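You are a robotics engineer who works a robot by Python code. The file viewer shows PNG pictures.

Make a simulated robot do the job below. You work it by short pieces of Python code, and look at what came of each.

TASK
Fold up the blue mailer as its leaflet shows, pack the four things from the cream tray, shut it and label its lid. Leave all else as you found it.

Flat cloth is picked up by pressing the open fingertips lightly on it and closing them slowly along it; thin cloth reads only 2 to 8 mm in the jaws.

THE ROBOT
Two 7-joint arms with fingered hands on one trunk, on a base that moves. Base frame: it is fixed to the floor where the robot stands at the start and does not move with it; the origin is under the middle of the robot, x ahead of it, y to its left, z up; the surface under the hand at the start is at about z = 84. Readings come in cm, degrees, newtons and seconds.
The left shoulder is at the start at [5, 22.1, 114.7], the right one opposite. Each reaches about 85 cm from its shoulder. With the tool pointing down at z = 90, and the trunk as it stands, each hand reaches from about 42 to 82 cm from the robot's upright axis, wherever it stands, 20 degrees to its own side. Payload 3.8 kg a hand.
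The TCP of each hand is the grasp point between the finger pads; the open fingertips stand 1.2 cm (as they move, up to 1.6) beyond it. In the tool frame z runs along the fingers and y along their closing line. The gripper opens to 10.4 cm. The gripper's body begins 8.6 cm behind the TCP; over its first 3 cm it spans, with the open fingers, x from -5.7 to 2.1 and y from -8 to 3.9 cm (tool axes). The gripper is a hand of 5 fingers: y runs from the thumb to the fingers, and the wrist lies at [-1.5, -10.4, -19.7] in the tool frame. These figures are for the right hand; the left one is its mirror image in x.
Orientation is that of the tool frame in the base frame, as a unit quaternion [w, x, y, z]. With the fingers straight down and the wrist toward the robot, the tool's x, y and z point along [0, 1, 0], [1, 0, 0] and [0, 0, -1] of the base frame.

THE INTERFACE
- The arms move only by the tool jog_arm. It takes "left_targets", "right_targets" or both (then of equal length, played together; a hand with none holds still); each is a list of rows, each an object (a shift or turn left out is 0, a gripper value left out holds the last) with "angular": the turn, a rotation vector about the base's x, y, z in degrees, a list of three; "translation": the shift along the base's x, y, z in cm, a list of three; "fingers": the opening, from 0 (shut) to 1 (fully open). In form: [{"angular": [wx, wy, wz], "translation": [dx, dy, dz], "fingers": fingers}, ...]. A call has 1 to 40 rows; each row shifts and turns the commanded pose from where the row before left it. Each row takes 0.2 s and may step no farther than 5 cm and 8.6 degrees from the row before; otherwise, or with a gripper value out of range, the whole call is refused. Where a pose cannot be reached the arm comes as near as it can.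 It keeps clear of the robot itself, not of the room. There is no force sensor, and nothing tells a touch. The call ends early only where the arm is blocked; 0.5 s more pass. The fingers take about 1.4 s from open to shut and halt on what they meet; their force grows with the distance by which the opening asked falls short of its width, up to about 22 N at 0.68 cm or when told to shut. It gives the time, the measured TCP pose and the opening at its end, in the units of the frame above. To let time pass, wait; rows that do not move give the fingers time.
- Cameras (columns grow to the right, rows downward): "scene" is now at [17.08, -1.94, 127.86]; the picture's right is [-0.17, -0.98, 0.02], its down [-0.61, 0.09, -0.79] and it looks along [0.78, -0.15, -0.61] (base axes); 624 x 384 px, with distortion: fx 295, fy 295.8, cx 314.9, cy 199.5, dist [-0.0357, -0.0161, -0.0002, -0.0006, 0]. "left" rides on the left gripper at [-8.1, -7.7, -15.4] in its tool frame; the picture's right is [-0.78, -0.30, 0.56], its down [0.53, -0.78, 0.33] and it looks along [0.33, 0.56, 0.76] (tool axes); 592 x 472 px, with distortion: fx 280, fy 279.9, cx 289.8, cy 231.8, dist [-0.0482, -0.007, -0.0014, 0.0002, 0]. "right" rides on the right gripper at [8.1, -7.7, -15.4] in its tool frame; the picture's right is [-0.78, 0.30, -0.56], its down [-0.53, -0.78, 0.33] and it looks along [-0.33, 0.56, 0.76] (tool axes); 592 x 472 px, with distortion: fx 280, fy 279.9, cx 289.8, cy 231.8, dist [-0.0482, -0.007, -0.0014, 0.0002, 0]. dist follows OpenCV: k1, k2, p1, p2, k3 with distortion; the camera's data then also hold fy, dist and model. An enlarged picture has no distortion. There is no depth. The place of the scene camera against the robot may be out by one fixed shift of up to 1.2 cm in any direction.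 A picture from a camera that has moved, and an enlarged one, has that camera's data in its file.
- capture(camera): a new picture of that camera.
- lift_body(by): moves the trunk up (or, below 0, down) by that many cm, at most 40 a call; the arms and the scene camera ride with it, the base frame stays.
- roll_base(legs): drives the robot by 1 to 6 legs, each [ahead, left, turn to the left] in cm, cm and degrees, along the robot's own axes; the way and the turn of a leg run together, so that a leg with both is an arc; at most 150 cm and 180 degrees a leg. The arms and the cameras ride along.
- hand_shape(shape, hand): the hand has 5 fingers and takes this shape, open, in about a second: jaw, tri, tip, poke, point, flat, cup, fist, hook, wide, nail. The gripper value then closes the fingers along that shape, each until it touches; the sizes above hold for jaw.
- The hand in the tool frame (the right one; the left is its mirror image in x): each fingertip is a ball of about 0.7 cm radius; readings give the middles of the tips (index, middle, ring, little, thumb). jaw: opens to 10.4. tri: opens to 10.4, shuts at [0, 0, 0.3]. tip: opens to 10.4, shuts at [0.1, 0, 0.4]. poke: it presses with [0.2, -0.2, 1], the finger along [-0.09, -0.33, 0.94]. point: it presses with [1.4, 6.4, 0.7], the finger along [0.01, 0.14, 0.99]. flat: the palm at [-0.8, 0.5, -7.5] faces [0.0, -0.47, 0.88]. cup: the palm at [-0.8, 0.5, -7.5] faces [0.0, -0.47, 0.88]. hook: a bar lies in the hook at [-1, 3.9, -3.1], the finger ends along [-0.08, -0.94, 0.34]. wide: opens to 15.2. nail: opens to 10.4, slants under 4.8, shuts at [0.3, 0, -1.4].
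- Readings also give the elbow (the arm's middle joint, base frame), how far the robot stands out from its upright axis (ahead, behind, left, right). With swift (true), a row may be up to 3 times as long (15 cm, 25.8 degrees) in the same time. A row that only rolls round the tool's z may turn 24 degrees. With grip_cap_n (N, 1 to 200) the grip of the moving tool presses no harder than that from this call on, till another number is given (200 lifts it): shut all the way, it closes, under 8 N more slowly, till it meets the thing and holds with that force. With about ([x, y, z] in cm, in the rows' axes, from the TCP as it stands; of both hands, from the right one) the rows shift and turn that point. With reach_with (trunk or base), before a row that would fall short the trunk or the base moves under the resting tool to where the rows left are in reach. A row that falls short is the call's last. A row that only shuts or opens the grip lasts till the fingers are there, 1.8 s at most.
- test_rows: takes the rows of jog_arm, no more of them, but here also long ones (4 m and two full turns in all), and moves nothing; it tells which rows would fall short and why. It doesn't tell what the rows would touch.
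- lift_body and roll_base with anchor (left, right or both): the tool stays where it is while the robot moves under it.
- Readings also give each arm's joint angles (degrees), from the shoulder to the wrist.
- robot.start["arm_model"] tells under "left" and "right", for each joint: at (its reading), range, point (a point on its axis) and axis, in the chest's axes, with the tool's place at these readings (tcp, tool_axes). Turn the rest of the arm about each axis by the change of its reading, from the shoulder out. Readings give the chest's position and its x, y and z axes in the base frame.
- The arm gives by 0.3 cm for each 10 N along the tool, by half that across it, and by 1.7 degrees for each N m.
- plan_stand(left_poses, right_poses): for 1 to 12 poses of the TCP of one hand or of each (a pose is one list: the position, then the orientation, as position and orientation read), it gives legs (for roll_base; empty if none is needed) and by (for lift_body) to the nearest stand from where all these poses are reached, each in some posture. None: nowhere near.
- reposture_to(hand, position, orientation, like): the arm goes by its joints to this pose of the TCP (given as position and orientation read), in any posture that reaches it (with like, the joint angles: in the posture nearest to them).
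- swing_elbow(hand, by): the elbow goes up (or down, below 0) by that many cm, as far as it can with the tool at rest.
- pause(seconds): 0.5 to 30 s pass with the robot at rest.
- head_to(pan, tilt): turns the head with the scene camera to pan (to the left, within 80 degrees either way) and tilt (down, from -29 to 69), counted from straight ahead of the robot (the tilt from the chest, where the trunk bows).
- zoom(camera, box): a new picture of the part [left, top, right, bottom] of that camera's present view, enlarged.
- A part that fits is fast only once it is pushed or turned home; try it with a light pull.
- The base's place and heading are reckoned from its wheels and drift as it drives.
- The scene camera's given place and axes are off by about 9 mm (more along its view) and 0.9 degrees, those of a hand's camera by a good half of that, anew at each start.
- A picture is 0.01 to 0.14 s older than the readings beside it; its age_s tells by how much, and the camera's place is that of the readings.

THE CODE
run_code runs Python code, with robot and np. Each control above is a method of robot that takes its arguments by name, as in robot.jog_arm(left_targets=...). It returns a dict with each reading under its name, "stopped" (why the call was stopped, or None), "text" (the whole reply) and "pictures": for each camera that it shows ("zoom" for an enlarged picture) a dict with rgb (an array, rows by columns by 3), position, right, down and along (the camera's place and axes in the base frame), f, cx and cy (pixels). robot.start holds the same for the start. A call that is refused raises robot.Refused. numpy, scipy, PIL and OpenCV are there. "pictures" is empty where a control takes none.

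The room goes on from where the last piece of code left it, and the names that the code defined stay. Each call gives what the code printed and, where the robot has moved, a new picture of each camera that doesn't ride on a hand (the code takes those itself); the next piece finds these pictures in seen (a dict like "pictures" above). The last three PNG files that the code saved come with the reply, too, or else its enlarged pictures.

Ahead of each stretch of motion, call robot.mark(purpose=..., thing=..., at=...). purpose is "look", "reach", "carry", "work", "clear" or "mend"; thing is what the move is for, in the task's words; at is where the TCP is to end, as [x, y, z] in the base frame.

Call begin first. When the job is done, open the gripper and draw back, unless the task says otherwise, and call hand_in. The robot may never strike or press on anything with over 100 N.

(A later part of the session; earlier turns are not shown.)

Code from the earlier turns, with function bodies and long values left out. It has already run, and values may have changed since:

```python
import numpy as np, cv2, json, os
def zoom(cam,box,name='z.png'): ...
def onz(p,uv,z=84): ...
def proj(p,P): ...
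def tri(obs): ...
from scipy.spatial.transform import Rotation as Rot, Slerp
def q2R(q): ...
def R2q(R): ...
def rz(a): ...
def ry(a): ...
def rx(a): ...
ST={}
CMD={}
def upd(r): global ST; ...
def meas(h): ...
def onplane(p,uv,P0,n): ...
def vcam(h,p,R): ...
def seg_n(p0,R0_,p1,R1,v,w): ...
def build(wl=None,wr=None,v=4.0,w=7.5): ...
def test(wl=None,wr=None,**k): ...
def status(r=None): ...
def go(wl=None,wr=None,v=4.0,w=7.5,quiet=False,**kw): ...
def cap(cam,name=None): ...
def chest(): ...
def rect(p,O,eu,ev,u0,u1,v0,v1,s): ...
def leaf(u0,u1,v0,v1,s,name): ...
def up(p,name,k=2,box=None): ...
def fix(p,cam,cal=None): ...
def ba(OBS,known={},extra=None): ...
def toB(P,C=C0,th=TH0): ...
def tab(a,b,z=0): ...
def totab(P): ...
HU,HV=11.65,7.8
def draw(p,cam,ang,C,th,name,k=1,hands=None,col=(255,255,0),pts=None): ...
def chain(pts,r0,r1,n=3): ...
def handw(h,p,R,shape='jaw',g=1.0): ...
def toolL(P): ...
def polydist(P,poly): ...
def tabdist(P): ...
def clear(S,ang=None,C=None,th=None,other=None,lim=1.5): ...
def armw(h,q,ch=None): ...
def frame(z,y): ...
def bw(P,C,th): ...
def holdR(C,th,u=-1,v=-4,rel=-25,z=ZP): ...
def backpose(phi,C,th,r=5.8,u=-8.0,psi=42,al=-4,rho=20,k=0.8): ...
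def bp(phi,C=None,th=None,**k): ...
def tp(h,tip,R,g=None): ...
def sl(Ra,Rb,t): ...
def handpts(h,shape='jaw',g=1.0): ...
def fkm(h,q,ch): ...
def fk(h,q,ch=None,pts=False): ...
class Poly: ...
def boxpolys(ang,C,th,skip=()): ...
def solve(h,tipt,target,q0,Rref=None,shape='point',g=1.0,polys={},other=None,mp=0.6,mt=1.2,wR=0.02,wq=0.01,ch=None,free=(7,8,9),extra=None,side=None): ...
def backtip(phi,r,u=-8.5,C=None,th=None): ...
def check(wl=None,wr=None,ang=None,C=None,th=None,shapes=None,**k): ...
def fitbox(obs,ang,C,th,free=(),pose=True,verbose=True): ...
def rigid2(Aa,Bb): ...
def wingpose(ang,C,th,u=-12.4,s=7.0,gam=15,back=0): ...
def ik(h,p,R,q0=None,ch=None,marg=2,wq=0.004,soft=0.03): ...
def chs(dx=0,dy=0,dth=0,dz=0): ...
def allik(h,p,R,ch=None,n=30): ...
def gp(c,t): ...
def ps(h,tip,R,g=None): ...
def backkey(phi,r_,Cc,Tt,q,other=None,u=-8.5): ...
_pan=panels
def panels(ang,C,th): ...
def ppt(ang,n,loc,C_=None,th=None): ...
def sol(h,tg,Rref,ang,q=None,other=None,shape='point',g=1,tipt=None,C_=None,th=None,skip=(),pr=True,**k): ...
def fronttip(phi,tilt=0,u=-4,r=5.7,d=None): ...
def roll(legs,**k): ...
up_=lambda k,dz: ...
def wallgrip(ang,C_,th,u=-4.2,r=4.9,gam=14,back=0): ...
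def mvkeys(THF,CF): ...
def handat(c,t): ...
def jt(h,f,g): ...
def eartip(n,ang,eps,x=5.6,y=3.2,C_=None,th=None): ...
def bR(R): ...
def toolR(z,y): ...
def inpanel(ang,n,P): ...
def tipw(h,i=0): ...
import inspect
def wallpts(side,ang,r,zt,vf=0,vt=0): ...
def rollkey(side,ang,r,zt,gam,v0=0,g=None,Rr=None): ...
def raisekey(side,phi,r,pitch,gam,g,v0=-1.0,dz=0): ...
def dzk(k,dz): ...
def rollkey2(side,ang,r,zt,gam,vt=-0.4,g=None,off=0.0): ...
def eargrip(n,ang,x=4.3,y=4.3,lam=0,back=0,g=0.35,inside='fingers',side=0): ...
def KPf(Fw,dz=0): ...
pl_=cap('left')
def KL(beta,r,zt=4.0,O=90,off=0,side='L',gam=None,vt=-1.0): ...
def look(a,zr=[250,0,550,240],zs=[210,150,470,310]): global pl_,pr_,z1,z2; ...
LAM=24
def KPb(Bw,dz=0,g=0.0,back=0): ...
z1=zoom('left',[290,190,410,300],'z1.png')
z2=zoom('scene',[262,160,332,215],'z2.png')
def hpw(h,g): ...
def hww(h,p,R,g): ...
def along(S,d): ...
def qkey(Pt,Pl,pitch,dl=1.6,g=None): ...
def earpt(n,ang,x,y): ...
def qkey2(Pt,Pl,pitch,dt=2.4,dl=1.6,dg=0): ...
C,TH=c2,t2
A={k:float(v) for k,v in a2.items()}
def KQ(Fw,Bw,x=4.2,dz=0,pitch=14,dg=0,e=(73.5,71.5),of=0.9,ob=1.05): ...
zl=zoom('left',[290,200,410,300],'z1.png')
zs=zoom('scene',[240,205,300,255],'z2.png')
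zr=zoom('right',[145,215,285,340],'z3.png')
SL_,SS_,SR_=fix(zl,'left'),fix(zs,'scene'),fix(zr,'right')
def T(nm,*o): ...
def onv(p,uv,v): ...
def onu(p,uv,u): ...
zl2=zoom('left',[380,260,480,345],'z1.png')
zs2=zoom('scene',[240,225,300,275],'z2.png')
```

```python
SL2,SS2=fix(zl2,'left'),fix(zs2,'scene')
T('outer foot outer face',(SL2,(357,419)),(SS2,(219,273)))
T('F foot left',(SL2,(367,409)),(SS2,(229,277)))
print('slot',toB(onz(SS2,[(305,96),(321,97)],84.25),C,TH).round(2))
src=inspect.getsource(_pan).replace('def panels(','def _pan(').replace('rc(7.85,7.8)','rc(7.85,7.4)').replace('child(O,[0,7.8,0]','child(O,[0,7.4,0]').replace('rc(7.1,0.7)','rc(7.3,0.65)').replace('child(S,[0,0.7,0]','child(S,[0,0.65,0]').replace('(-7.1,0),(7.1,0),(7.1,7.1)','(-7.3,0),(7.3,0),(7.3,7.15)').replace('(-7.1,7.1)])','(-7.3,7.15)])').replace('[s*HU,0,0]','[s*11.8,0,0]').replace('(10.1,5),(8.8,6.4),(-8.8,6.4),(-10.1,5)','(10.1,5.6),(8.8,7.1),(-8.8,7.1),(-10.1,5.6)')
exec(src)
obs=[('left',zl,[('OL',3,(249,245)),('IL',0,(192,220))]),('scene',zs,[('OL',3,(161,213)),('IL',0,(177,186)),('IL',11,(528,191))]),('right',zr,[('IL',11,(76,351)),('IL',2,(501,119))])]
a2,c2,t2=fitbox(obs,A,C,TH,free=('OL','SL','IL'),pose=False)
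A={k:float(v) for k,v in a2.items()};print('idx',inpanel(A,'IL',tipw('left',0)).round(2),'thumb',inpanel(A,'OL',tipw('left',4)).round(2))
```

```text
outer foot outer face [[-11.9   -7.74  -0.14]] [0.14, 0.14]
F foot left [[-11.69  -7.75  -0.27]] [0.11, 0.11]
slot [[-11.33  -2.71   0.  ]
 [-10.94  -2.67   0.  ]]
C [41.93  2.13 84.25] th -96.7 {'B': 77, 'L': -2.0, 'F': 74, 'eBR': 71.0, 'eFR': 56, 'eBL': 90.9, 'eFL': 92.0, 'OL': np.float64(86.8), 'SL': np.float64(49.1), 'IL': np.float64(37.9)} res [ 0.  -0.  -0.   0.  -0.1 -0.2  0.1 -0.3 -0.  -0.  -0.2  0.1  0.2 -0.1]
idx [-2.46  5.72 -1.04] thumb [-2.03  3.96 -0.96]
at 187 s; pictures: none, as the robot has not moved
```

```python
def two(h,Pi,Pt,n,dm=0.2,zhint=(0.5,0.3,-0.8)):
    """box frame: index and thumb ball centres; roll so that the middle tip is dm farther from the wall (normal n) than the index"""
    Pi,Pt,n=map(lambda a:np.array(a,float),(Pi,Pt,n));D=np.linalg.norm(Pi-Pt);g=float(np.clip((np.sqrt(D*D-0.37)-1.5)/10.3,0,1))
    a,b,m=jt(h,'t',g),jt(h,'i',g),jt(h,'m',g);e=(b-a)/np.linalg.norm(b-a);E=(Pi-Pt)/D
    R0,_=Rot.align_vectors([E,zhint],[e,[0,0,1]],weights=[np.inf,1])
    t=min(np.linspace(-70,70,281),key=lambda t:abs((Rot.from_rotvec(E*t,degrees=True)*R0).apply(m-b)@n-dm)+0.0005*abs(t))
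    Rb=Rot.from_rotvec(E*t,degrees=True)*R0
    return (bw(Pi-Rb.apply(b),C,TH),rz(TH)*Rb,g)
def KT(beta,r,vi,Pt,O=89,dm=0.2):
    a={'OL':O,'SL':(beta+90-O)/2,'IL':(beta+90-O)/2};Pi=toB(ppt(a,'IL',[vi,r,-0.95]),C,TH)[0];b=np.radians(beta)
    return two('left',Pi,Pt,[-np.cos(b),0,np.sin(b)],dm),a
AB={**A,'B':90,'eBR':85}
def KPb(Bw,dz=0,g=0.0,back=0):
    k=eargrip('eBR',{**A,'B':Bw,'eBR':71+(Bw-77)*0.9},x=5.2,y=4.3,lam=LAM,g=g,back=back);return (k[0]+[0,0,dz],k[1],g)
kk=KPb(90);RHW=np.vstack([handw('right',kk[0],kk[1],'jaw',0.03),armw('right',ik('right',kk[0],kk[1],[69.7,57.2,-69.9,108.4,84.7,-47.1,-54.7])[0])])
q=None
seq=[(66,5.7,-2.6,[-13.4,-3.0,4.3],85,74),(45,5.7,-3.6,[-14.4,-6.5,5.2],80,74),(42,5.7,-5.0,[-14.0,-10.8,6.0],79,74),(52,5.7,-5.4,[-11.8,-12.0,6.0],85,74),(68,5.6,-5.4,[-10.4,-11.6,5.8],89,74),(83,5.5,-5.4,[-10.3,-11.0,5.7],89,74),(85,5.5,-5.4,[-10.3,-8.85,5.7],89,89),(100,5.4,-5.4,[-10.3,-8.85,5.5],89,89),(115,5.3,-5.4,[-10.3,-8.85,5.2],89,89),(130,5.2,-5.4,[-10.3,-8.85,4.9],89,89),(140,5.1,-5.4,[-10.3,-8.85,4.7],89,89)]
for beta,r,vi,Pt,O,Fw in seq:
    k,a=KT(beta,r,vi,Pt,O);q,e1,e2=ik('left',k[0],k[1],q);W=np.vstack([handw('left',k[0],k[1],'jaw',k[2]),armw('left',q)])
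    M=(rz(-TH)*k[1]).as_matrix();print(beta,toB(k[0],C,TH).round(1),round(k[2],2),'z',M[:,2].round(2),'y',M[:,1].round(2),q.round(0),round(e1,2),'\n     ',clear(W,{**AB,**a,'F':Fw},C,TH,RHW,lim=1.2))
```

```text
66 [[-10.6  -2.6   7.9]] 0.74 z [ 0.73  0.21 -0.65] y [0.65 0.11 0.76] [ 49.  53. -52.  89. -28.  56.  83.] 0.0 
      eFL:1.1(thumb9) OL:0.3(thumb9) IL:-0.0(idx9)
45 [[-12.3  -4.8   9. ]] 0.76 z [ 0.78  0.22 -0.58] y [0.49 0.37 0.79] [ 39.  62. -48.  99. -16.  45.  88.] 0.0 
      OL:0.7(thumb9) IL:-0.0(idx9)
42 [[-12.4  -7.7   9.5]] 0.8 z [ 0.75  0.22 -0.63] y [0.38 0.64 0.67] [ 33.  75. -48. 115.  -8.  26.  95.] 0.0 
      IL:-0.0(idx9)
52 [[-10.4  -8.6   9.2]] 0.8 z [ 0.65  0.32 -0.69] y [0.31 0.71 0.63] [ 29.  78. -46. 127.  -7.   6.  94.] 0.0 
      IL:-0.0(idx9)
68 [[-8.9 -8.5  8.6]] 0.71 z [ 0.44  0.41 -0.8 ] y [0.35 0.74 0.58] [ 43.  77. -60. 136.   7. -16.  72.] 0.0 
      F:1.1(thumb8) IL:-0.0(idx9)
83 [[-8.5 -8.2  7.9]] 0.62 z [ 0.22  0.44 -0.87] y [0.46 0.74 0.49] [ 51.  72. -65. 139.  15. -34.  56.] 0.0 
      F:0.5(thumb9) eFL:1.1(thumb8) IL:-0.0(idx9)
85 [[-8.5 -7.1  7.8]] 0.49 z [ 0.33  0.48 -0.81] y [0.57 0.58 0.58] [ 55.  74. -70. 132.  18. -14.  47.] 0.0 
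      F:-0.0(thumb9) eFL:0.8(thumb8) OL:1.1(thumb8) IL:-0.0(idx9)
100 [[-8.4 -7.1  7. ]] 0.44 z [ 0.08  0.5  -0.86] y [0.65 0.63 0.43] [ 60.  69. -73. 137.  18. -36.  39.] 0.0 
      F:-0.0(thumb9) eFL:0.8(thumb9) OL:1.2(thumb9) IL:-0.0(idx9)
115 [[-8.4 -7.1  6.2]] 0.39 z [-0.19  0.53 -0.83] y [0.68 0.68 0.28] [ 62.  60. -76. 139.  11. -58.  34.] 0.0 
      F:-0.0(thumb9) eFL:0.8(thumb9) OL:1.2(thumb9) IL:-0.0(idx9)
130 [[-8.5 -7.1  5.4]] 0.33 z [-0.45  0.53 -0.72] y [0.66 0.74 0.13] [ 63.  48. -82. 136.   2. -80.  28.] 0.0 
      F:0.0(thumb9) eFL:0.8(thumb9) OL:1.2(thumb9) IL:-0.0(idx9)
140 [[-8.7 -7.1  4.9]] 0.29 z [-0.63  0.51 -0.59] y [0.61 0.79 0.04] [ 65.  39. -87. 132.  -5. -94.  24.] 0.0 
      F:-0.7(idx2) eFL:0.8(thumb9) OL:1.2(thumb9) IL:-0.0(idx9)
at 187 s; pictures: none, as the robot has not moved
```

```python
kb=KPb(77,g=0.3);kb0=KPb(77,g=0.3,back=4.3);R0=CMD['right'][1];p0=CMD['right'][0]
print(toB(kb0[0],C,TH),toB(kb[0],C,TH))
wr=[(p0+[0,0,2.5],R0,0.6,2),(bw([11.8,0.3,13.2],C,TH),sl(R0,kb[1],0.35),0.45),(bw([13.0,2.0,12.0],C,TH),sl(R0,kb[1],0.75),0.3),kb0,kb]
A['eFR']=68
check(None,wr,A,C,TH,lim=1.0)
robot.mark(purpose='mend',thing='back right ear of the blue mailer (to hold the back wall upright)',at=[float(x) for x in kb[0]])
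go(None,wr)
look(A,zr=[0,0,592,472])
```

```text
[[13.88  3.29  9.49]] [[13.31  4.02  5.29]]
0 right [39.6 -7.5 94.8]  eFR:0.6(thumb5) eBR:0.8(lit5)
18 right [ 44.4 -11.6  89.5] [ 61.  42. -46.  85.  97. -80. -76.] 
left [40.98 12.14 91.28] err [ 0.08 -0.14  0.03] rot err [ 0.  -0.4  0.1] w 7.0 J [50.2, 54.7, -53.3, 93.5, -36.0, 50.4, 79.7] elb [8.87, 47.56, 101.93]
right [ 44.45 -11.75  89.79] err [ 0.07 -0.2   0.25] rot err [ 0.1 -0.  -0.4] w 3.2 J [60.0, 41.3, -44.1, 84.7, 96.2, -80.9, -75.3] elb [14.67, -36.58, 102.07]
t 191.1 chest [-8.84, 2.97, 115.32] base [-10.08, 3.19, 0.2] stopped None
at 191 s; pictures: scene, l.png, z1.png, z2.png
```

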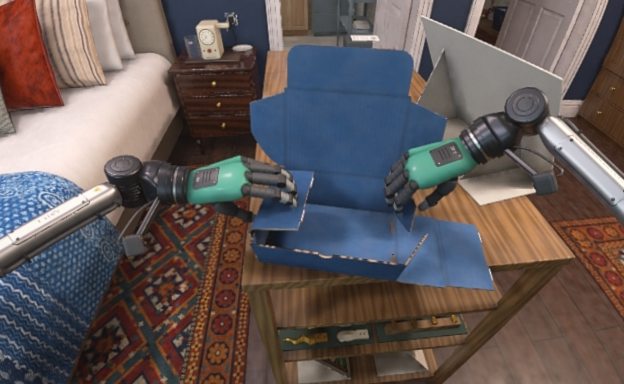

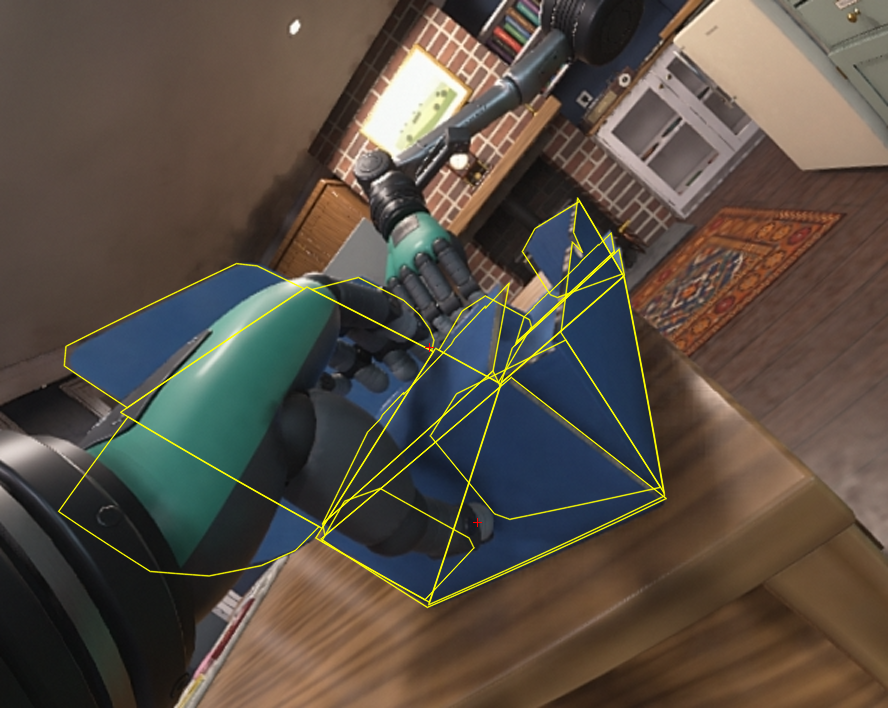

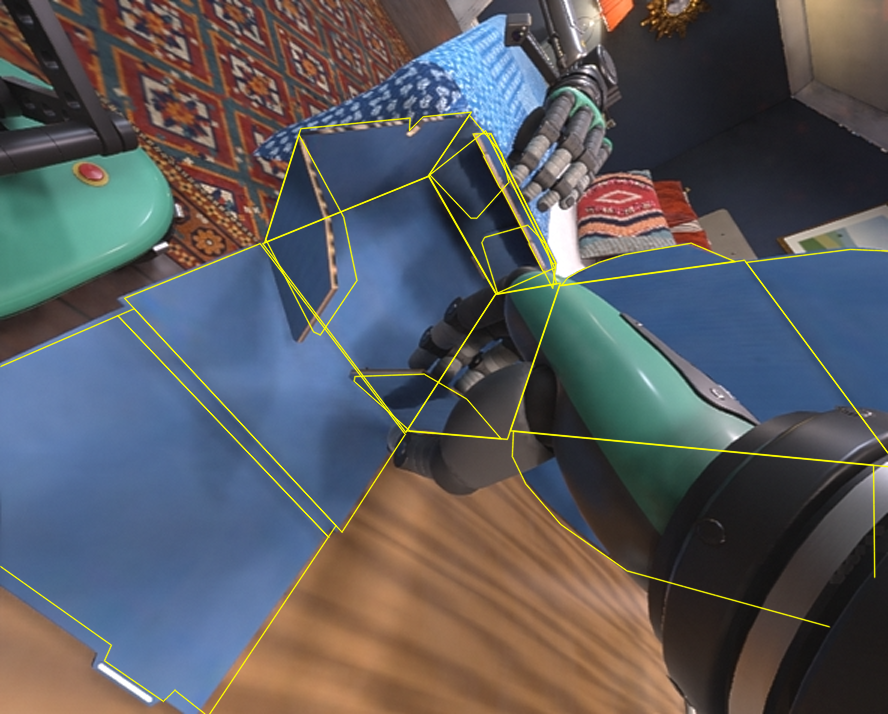

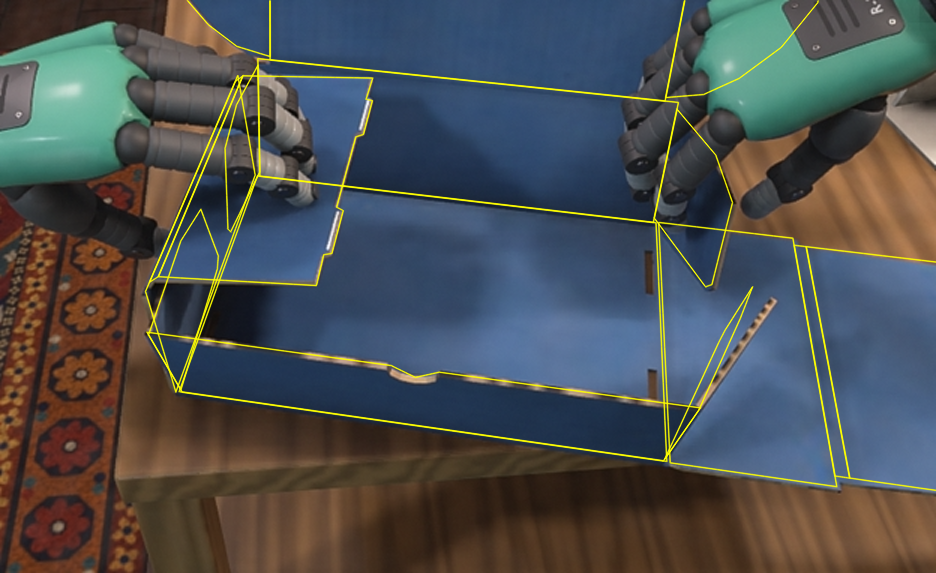

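```python
A['eFR']=57
robot.mark(purpose='work',thing='back wall of the blue mailer (upright by its right ear)',at=[float(x) for x in KPb(91)[0]])
go(None,[(None,None,0.0),KPb(84),KPb(91)+(2,)],quiet=True)
wl=[KT(b,r,vi,Pt,O)[0] for b,r,vi,Pt,O,Fw in seq[:6]]
robot.mark(purpose='mend',thing='front wall of the blue mailer (left thumb holds it upright)',at=[float(x) for x in wl[-1][0]])
go(wl,None,v=2.0,w=6)
print('idx',toB(tipw('left',0),C,TH).round(2),'thumb',toB(tipw('left',4),C,TH).round(2),ST['left_fingertips'],CMD['left'][2])
A.update({'B':90,'eBR':84,'OL':90,'SL':42,'IL':40})
look(A,zr=[230,0,470,200])
```

```text
left [34.73 11.25 92.11] err [-0.08 -0.32 -0.02] rot err [ 0.3  0.  -0.1] w 6.44 J [71.2, 73.1, -85.4, 139.1, 10.1, -33.7, 64.8] elb [5.06, 52.37, 109.91]
right [ 43.14 -10.47  88.59] err [ 0.07 -0.18  0.13] rot err [-0.2 -0.2 -0.1] w 0.01 J [51.4, 51.3, -45.7, 107.3, 78.9, -60.5, -58.1] elb [10.15, -40.4, 101.65]
t 197.9 chest [-8.85, 2.96, 115.26] base [-10.08, 3.19, 0.2] stopped None
idx [[-5.65 -5.36  9.46]] thumb [[ -9.99 -11.02   5.71]] [[-0.7, 4.08, 0.43], [1.12, 3.87, 0.44], [2.73, 4.04, -0.03], [4.29, 4.18, -1.31], [0.02, -3.95, 0.24]] 0.6224885505240814
at 198 s; pictures: scene, l.png, z1.png, z2.png
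```

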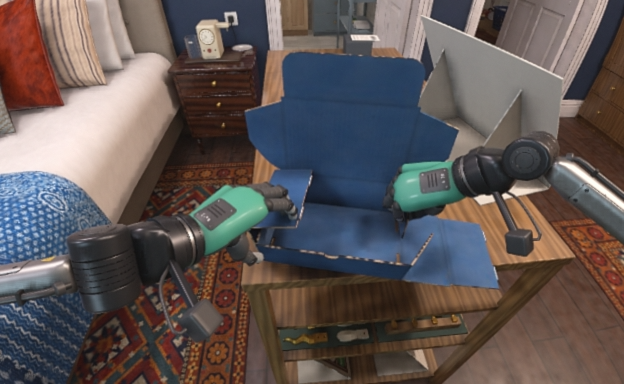

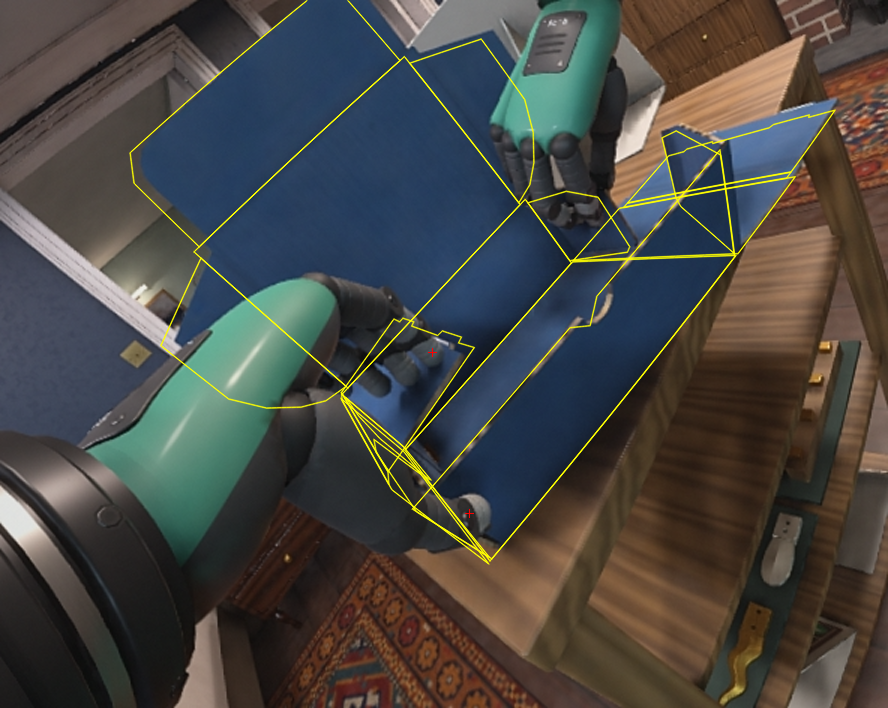

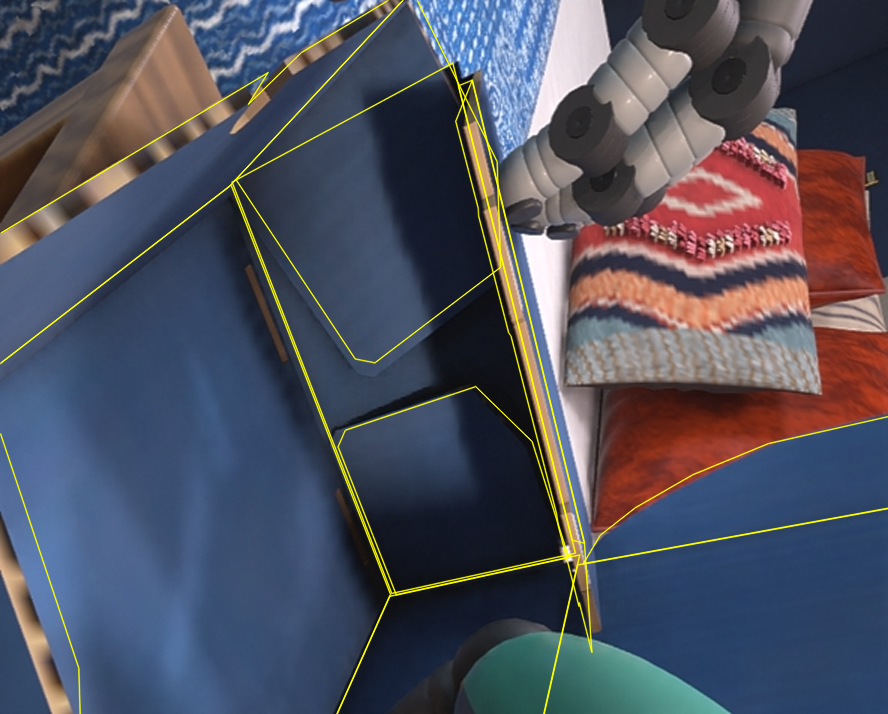

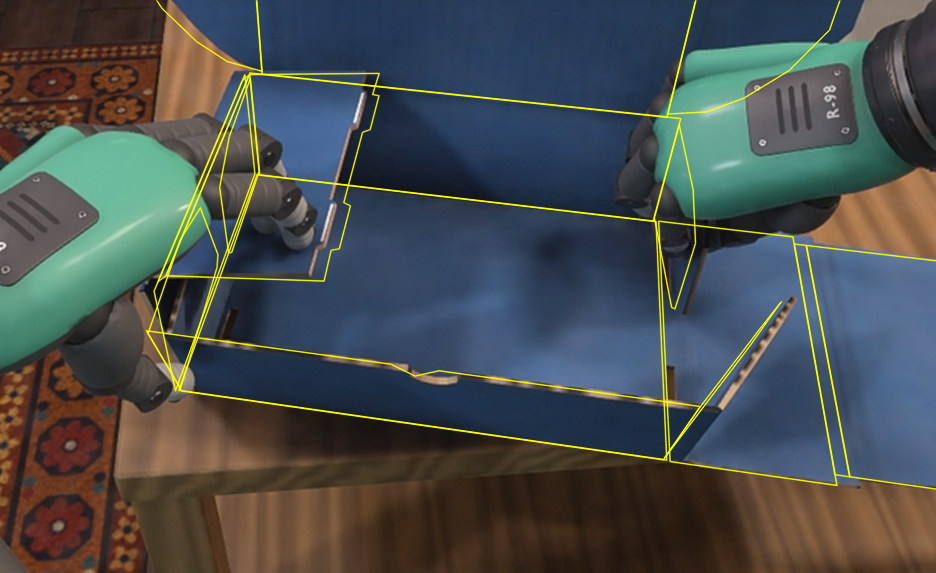

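```python
k=1.5
obs=[('scene',z2,[(n,i,(u/k,v/k)) for n,i,(u,v) in [('F',6,(718,408)),('F',2,(169,333)),('bot',1,(686,461)),('bot',3,(273,178)),('OR',2,(859,485)),('IL',11,(311,276)),('IL',2,(367,75)),('IL',0,(166,276)),('OL',3,(146,282)),('eBR',2,(686,312))]]),
     ('right',z1,[(n,i,(u/k,v/k)) for n,i,(u,v) in [('bot',3,(390,596)),('bot',0,(229,188)),('eFL',2,(375,375)),('eBL',2,(337,431)),('IL',2,(591,630)),('IL',11,(466,122))]])]
a2,c2,t2=fitbox(obs,A,C,TH,free=('F','B','eBR','eFL','eBL','OL','SL','IL'))
draw(z2,'scene',a2,c2,t2,'z2.png',k=1.5);draw(z1,'right',a2,c2,t2,'z1.png',k=1.5)
```

```text
C [41.91  1.27 84.25] th -96.4 {'B': np.float64(92.7), 'L': -2.0, 'F': np.float64(73.6), 'eBR': np.float64(85.6), 'eFR': 57, 'eBL': np.float64(82.9), 'eFL': np.float64(91.8), 'OL': np.float64(79.4), 'SL': np.float64(57.2), 'IL': np.float64(33.9)} res [ 0.2 -0.  -0.1  0.  -0.  -0.1 -0.2 -0.2 -0.1 -0.   0.1  0.1  0.1 -0.2 -0.4 -0.  -0.1  0.4 -0.   0.  -0.2  0.4 -0.3  0.2 -0.2 -0.1  0.   0.   0.1  0.5 -0.2
 -0.1]
at 198 s; pictures: z2.png, z1.png
```

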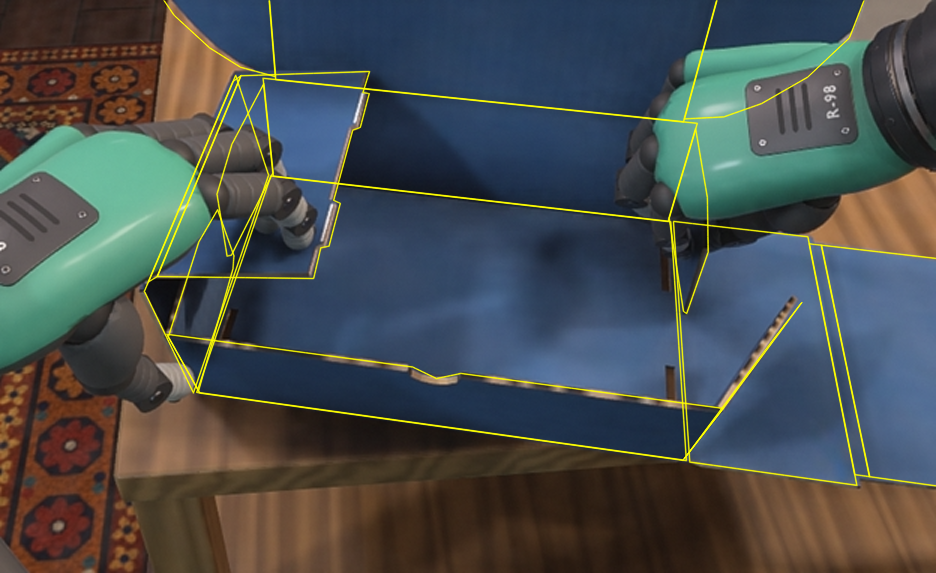

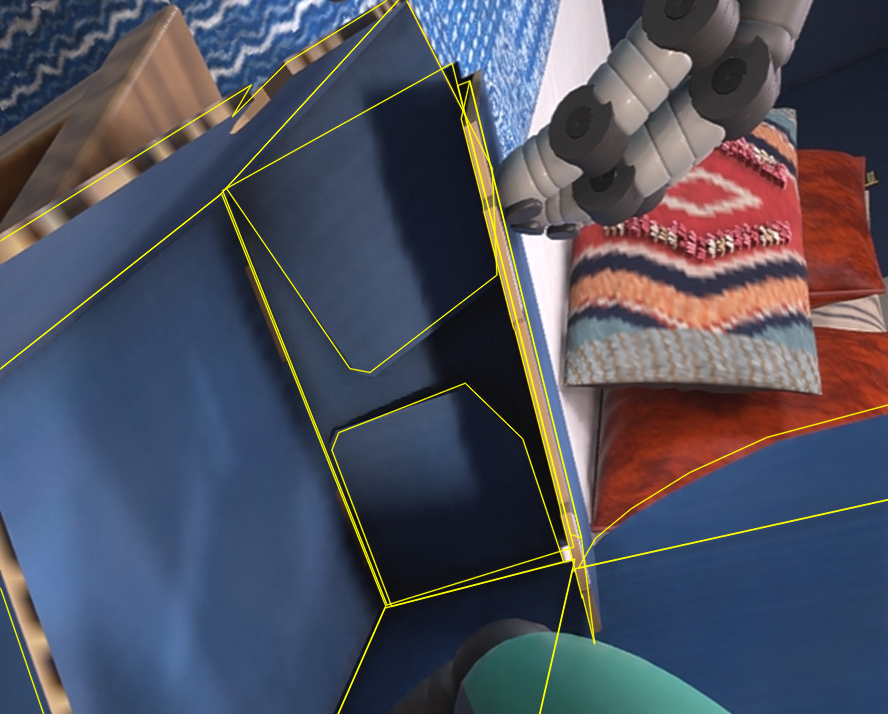

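```python
C,TH=c2,t2;A={k:float(v) for k,v in a2.items()}
print('idx',inpanel(A,'IL',tipw('left',0)).round(2),toB(tipw('left',0),C,TH).round(2),'thumb',toB(tipw('left',4),C,TH).round(2))
seq2=[(81,6.2,-5.4,[-10.3,-10.3,5.7],80),(82,6.2,-5.4,[-10.2,-9.4,5.7],81),(84,6.2,-5.4,[-10.1,-8.7,5.7],85),(90,6.15,-5.4,[-10.1,-8.65,5.6],89),(100,6.05,-5.4,[-10.1,-8.65,5.5],89.5),(110,5.95,-5.4,[-10.1,-8.65,5.3],89.5),(120,5.85,-5.4,[-10.1,-8.65,5.1],89.5)]
wl=[KT(b,r,vi,Pt,O,dm=0.2 if b<105 else 0.05)[0] for b,r,vi,Pt,O in seq2]
for k in wl: print(toB(k[0]+k[1].apply(jt('left','i',k[2])),C,TH).round(1),round(k[2],2),(rz(-TH)*k[1]).as_matrix()[:,2].round(2))
test(wl,None)
```

```text
idx [-5.41  6.36 -0.71] [[-6.54 -5.41  9.46]] thumb [[-10.9  -11.05   5.71]]
[[-6.7 -5.4  9.7]] 0.56 [ 0.28  0.49 -0.82]
[[-6.6 -5.4  9.6]] 0.5 [ 0.33  0.51 -0.8 ]
[[-6.  -5.4  9.5]] 0.48 [ 0.37  0.48 -0.8 ]
[[-5.3 -5.4  8.8]] 0.49 [ 0.28  0.45 -0.85]
[[-5.2 -5.4  7.7]] 0.46 [ 0.11  0.46 -0.88]
[[-5.4 -5.4  6.6]] 0.42 [-0.01  0.41 -0.91]
[[-5.8 -5.4  5.6]] 0.38 [-0.19  0.43 -0.88]
12 rows: every row is in reach
left fingertips at the last pose, as now bent (base frame): [[38.1, 6.2, 90.0], [39.2, 7.4, 90.8], [40.1, 8.2, 91.9], [40.8, 8.8, 93.7], [33.8, 13.1, 89.1]]
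at 198 s; pictures: scene
```

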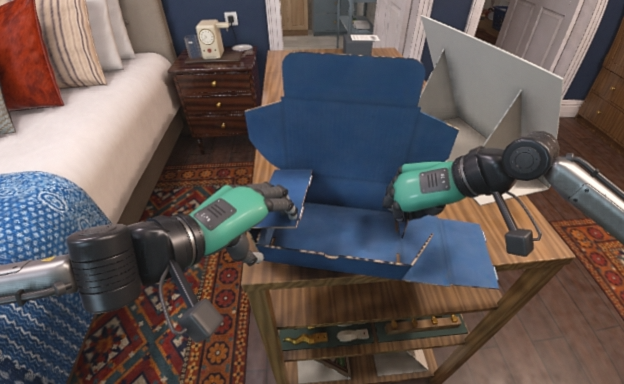

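```python
wl=[dzk(k,-0.2) for k in wl]
robot.mark(purpose='work',thing='front wall and left inner wall of the blue mailer',at=[float(x) for x in wl[-1][0]])
go([k+(2,) for k in wl[:4]],[(CMD['right'][0]+[0,0,0.1],None,None),None,None,None])
print('idx',toB(tipw('left',0),C,TH).round(2),'thumb',toB(tipw('left',4),C,TH).round(2),ST['left_fingertips'],CMD['left'][2])
A.update({'F':89,'B':91,'OL':89,'SL':50,'IL':41})
look(A,zr=[230,0,470,200])
```

```text
left [36.01  9.79 91.58] err [ 0.1  -0.19  0.01] rot err [ 0.5 -0.2 -0.2] w 4.82 J [88.1, 70.6, -102.4, 131.5, 13.3, -16.5, 54.7] elb [7.52, 51.55, 111.93]
right [ 43.06 -10.49  88.75] err [-0.01 -0.2   0.19] rot err [-0.1 -0.1 -0.4] w 0.01 J [51.5, 51.3, -45.6, 107.4, 79.0, -60.6, -57.9] elb [10.15, -40.4, 101.65]
t 200.0 chest [-8.79, 2.92, 115.24] base [-10.08, 3.19, 0.2] stopped None
idx [[-5.1  -5.31  8.58]] thumb [[-9.49 -8.27  5.75]] [[-0.64, 3.26, 0.37], [1.14, 3.25, 0.32], [2.63, 3.42, 0.02], [4.35, 3.56, -1.24], [-0.09, -2.72, 0.21]] 0.49342940498604504
at 200 s; pictures: scene, l.png, z1.png, z2.png
```

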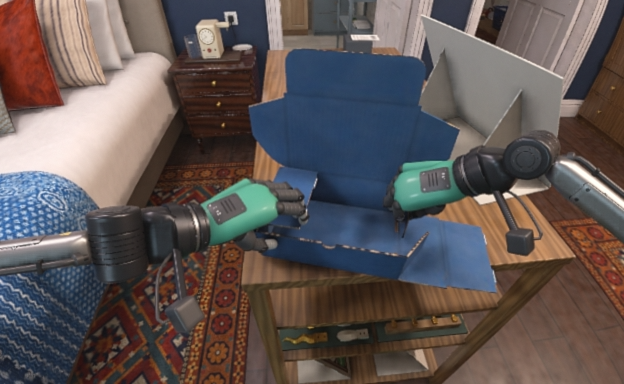

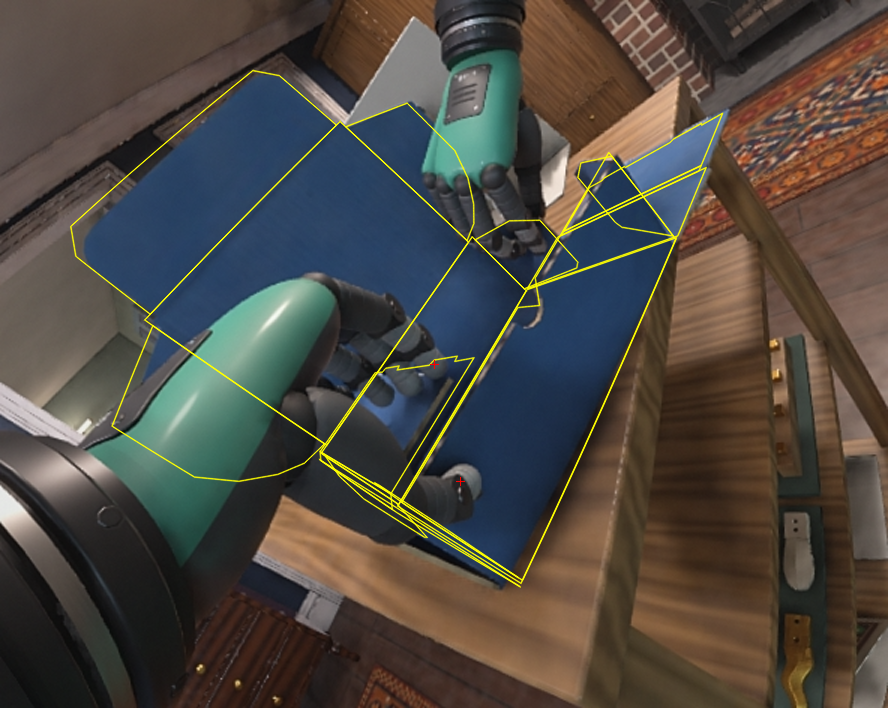

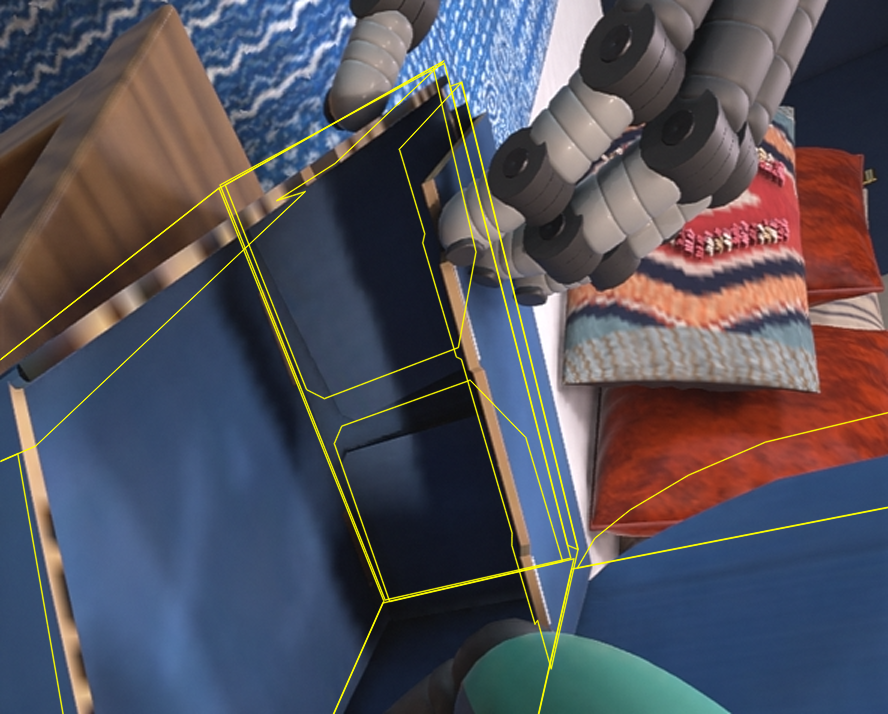

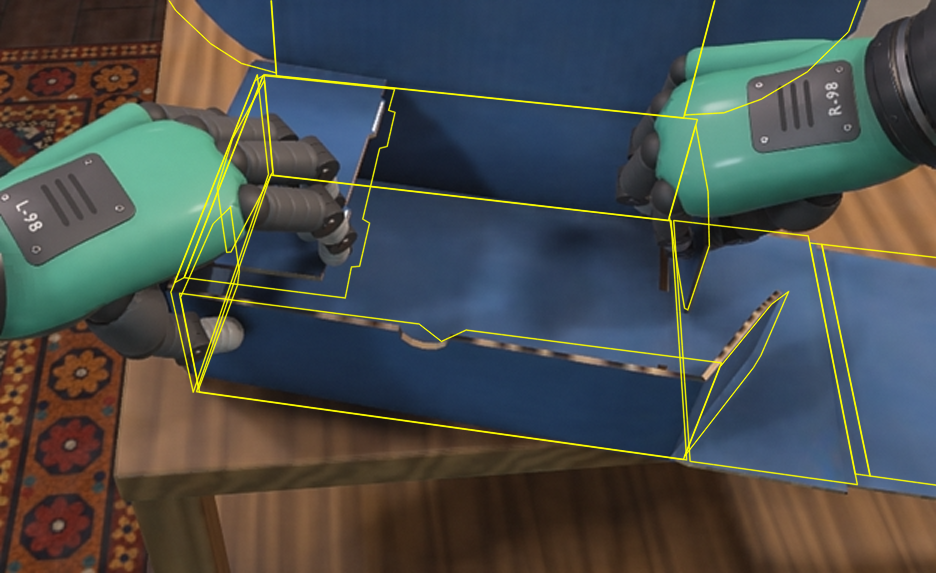

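```python
k=1.5
obs=[('scene',z2,[(n,i,(u/k,v/k)) for n,i,(u,v) in [('F',6,(703,376)),('bot',1,(677,459)),('OR',2,(847,491)),('IL',11,(322,276)),('IL',2,(386,82)),('IL',1,(253,66)),('eBR',2,(684,312))]]),
     ('right',z1,[(n,i,(u/k,v/k)) for n,i,(u,v) in [('bot',3,(383,622)),('eFL',2,(343,418)),('eBL',2,(346,453)),('IL',11,(424,184)),('F',6,(22,381)),('F',2,(440,88))]]),
     ('left',pl_,[(n,i,(u/k,v/k)) for n,i,(u,v) in [('bot',0,(499,584)),('IL',11,(452,379)),('F',6,(607,165))]])]
a2,c2,t2=fitbox(obs,A,C,TH,free=('F','B','eBR','eFL','eBL','OL','SL','IL'))
draw(z2,'scene',a2,c2,t2,'z2.png',k=1.5);draw(z1,'right',a2,c2,t2,'z1.png',k=1.5);draw(pl_,'left',a2,c2,t2,'l.png',k=1.5)
C,TH=c2,t2;A={k:float(v) for k,v in a2.items()}
for i in range(5): print(i,toB(tipw('left',i),C,TH).round(2),inpanel(A,'IL',tipw('left',i)).round(2))
```

```text
C [42.44  1.38 84.25] th -99.2 {'B': np.float64(92.7), 'L': -2.0, 'F': np.float64(85.8), 'eBR': np.float64(85.4), 'eFR': 57.0, 'eBL': np.float64(83.5), 'eFL': np.float64(92.2), 'OL': np.float64(82.3), 'SL': np.float64(77.8), 'IL': np.float64(17.8)} res [ 0.2 -0.3 -0.2 -0.  -0.1 -0.1 -0.1  0.2 -0.  -0.2  0.3 -0.  -0.   0.   0.3  0.1  0.1  0.1  0.   0.  -0.1 -0.4  0.2  0.1  0.5 -0.1  0.1  0.   0.   0.   0.3
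 -0.7]
0 [[-4.64 -6.06  8.58]] [-6.06  7.57 -0.76]
1 [[-5.96 -4.9   8.89]] [-4.9   6.27 -1.11]
2 [[-7.01 -3.95  9.46]] [-3.95  5.23 -1.72]
3 [[-8.49 -3.31 10.86]] [-3.31  3.8  -3.17]
4 [[-8.89 -9.23  5.75]] [-9.23  3.23  1.92]
at 200 s; pictures: z2.png, z1.png, l.png
```

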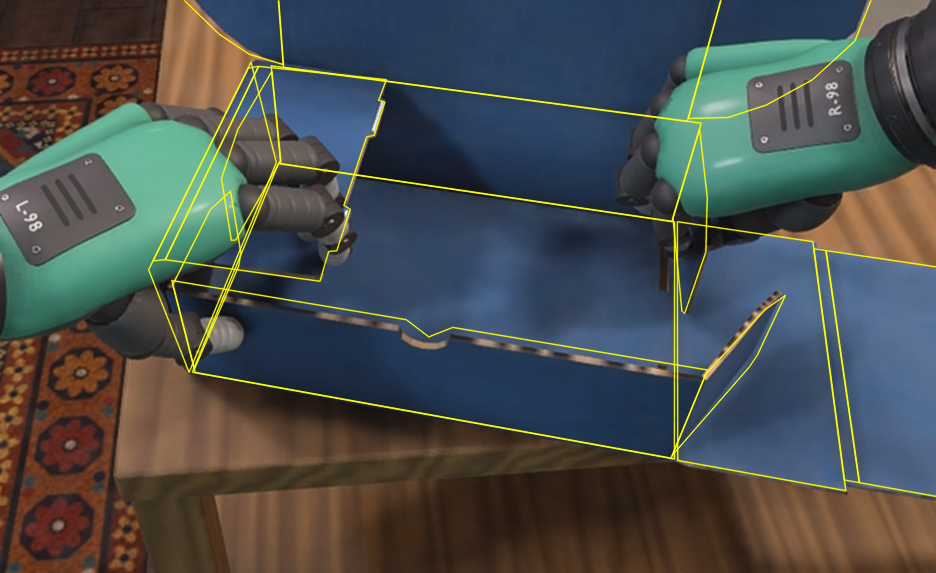

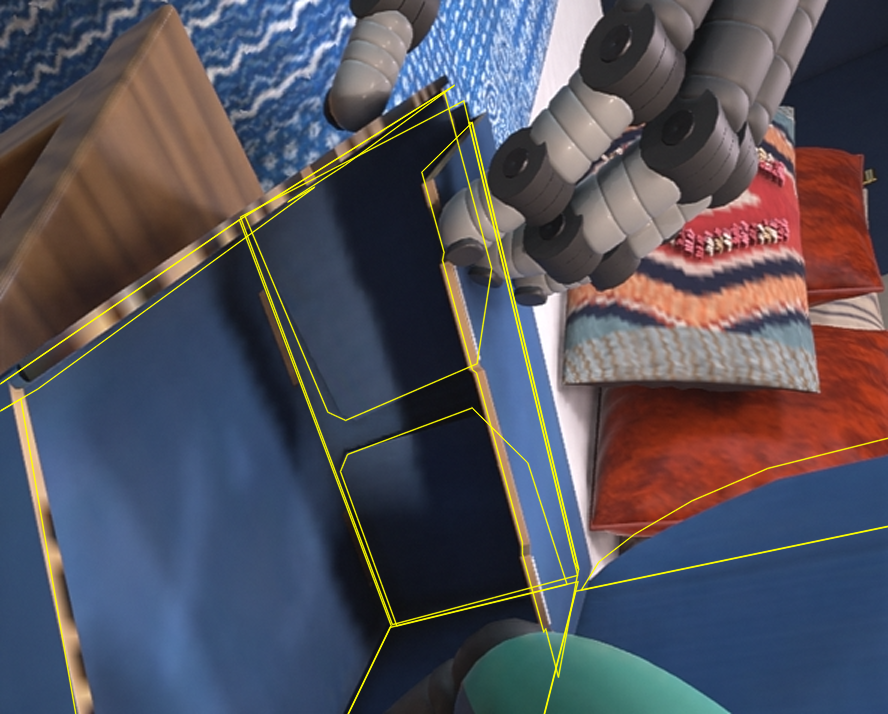

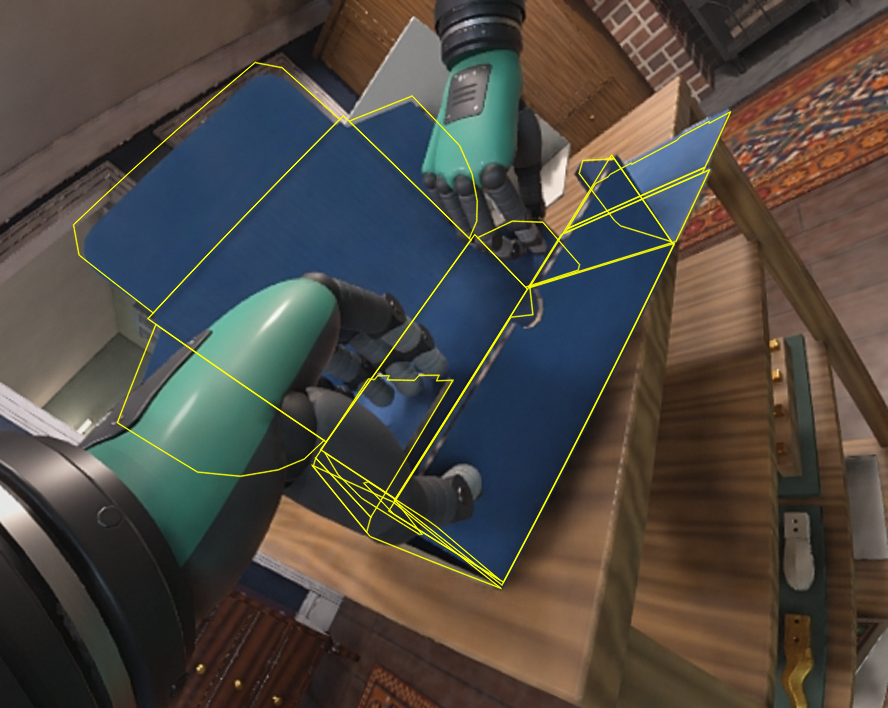

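```python
def twom(h,Pm,Pt,n,di=0.2,zhint=(0.5,0.3,-0.8),dg=0):
    """as two(), but for the middle tip; index tip is di farther from the wall"""
    Pm,Pt,n=map(lambda a:np.array(a,float),(Pm,Pt,n));D=np.linalg.norm(Pm-Pt);g=float(np.clip((np.sqrt(D*D-1.23)-1.5)/10.3,0,1))
    a,b,m=jt(h,'t',g),jt(h,'i',g),jt(h,'m',g);e=(m-a)/np.linalg.norm(m-a);E=(Pm-Pt)/D
    R0,_=Rot.align_vectors([E,zhint],[e,[0,0,1]],weights=[np.inf,1])
    t=min(np.linspace(-70,70,281),key=lambda t:abs((Rot.from_rotvec(E*t,degrees=True)*R0).apply(b-m)@n-di)+0.0005*abs(t))
    Rb=Rot.from_rotvec(E*t,degrees=True)*R0
    return (bw(Pm-Rb.apply(m),C,TH),rz(TH)*Rb,g+dg)
def KM(beta,r,vm,Pt,O,di=0.2,dg=0):
    a={'OL':O,'SL':(beta+90-O)*0.52,'IL':(beta+90-O)*0.48};Pm=toB(ppt(a,'IL',[vm,r,-0.95]),C,TH)[0];b=np.radians(beta)
    return twom('left',Pm,Pt,[-np.cos(b),0,np.sin(b)],di,dg=dg),a
print((rz(-TH)*CMD['left'][1]).as_matrix().round(2),CMD['left'][2],toB(CMD['left'][0],C,TH))
wl=[]
for b,r,Pt,O in[(91,6.2,[-9.2,-9.15,5.6],82.5),(98,6.1,[-9.3,-9.0,5.4],83),(106,6.0,[-9.4,-8.9,5.2],83)]:
    k,a=KM(b,r,-4.9,Pt,O,di=0.15);wl.append(k+(2,));W=handw('left',k[0],k[1],'jaw',k[2])
    print(toB(k[0],C,TH).round(1),toB(W[[9,19,29],:3],C,TH).round(1).tolist(),round(k[2],2),(rz(-TH)*k[1]).as_matrix()[:,2].round(2),clear(W,{**A,**a},C,TH,lim=1))
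robot.mark(purpose='work',thing='left inner wall of the blue mailer',at=[float(x) for x in wl[-1][0]])
go(wl,None)
A.update({'OL':82,'SL':59,'IL':55})
for i in range(5): print(i,toB(tipw('left',i),C,TH).round(2),inpanel(A,'IL',tipw('left',i)).round(2))
look(A,zr=[230,0,470,200])
```

```text
[[-0.73  0.63  0.26]
 [ 0.67  0.58  0.47]
 [ 0.14  0.51 -0.85]] 0.49342940498604504 [[-7.45 -7.82  7.32]]
[[-7.4 -7.5  7.4]] [[-5.0, -6.2, 8.8], [-6.1, -4.9, 8.6], [-7.3, -3.7, 9.0]] 0.43 [ 0.44  0.32 -0.84] F:-0.0(thumb9) IL:-0.0(mid9)
[[-7.4 -7.5  6.9]] [[-5.0, -6.2, 7.9], [-6.0, -4.9, 7.9], [-7.2, -3.7, 8.3]] 0.41 [ 0.33  0.31 -0.89] F:-0.2(thumb9) IL:-0.0(mid9)
[[-7.5 -7.4  6.4]] [[-5.1, -6.2, 6.8], [-6.2, -4.9, 7.0], [-7.3, -3.7, 7.6]] 0.37 [ 0.18  0.31 -0.93] F:-0.2(thumb9) IL:-0.0(mid9)
left [36.46  9.76 90.61] err [ 0.12 -0.16  0.01] rot err [ 0.5 -0.3 -0.1] w 3.55 J [125.3, 56.8, -136.6, 126.2, 33.8, -10.6, 51.0] elb [11.59, 48.65, 120.65]
right [ 43.05 -10.48  88.76] err [-0.02 -0.19  0.2 ] rot err [-0.1 -0.1 -0.4] w 0.01 J [51.5, 51.3, -45.6, 107.4, 79.0, -60.6, -57.9] elb [10.15, -40.4, 101.65]
t 201.7 chest [-8.8, 2.9, 115.24] base [-10.08, 3.19, 0.2] stopped None
0 [[-4.98 -6.16  6.71]] [-6.16  7.34 -1.04]
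1 [[-5.95 -4.74  7.13]] [-4.74  6.29 -1.18]
2 [[-7.39 -3.89  7.42]] [-3.89  4.83 -1.05]
3 [[-8.66 -2.98  8.85]] [-2.98  3.22 -2.08]
4 [[-8.78 -8.34  5.44]] [-8.34  4.04  1.23]
at 202 s; pictures: scene, l.png, z1.png, z2.png
```

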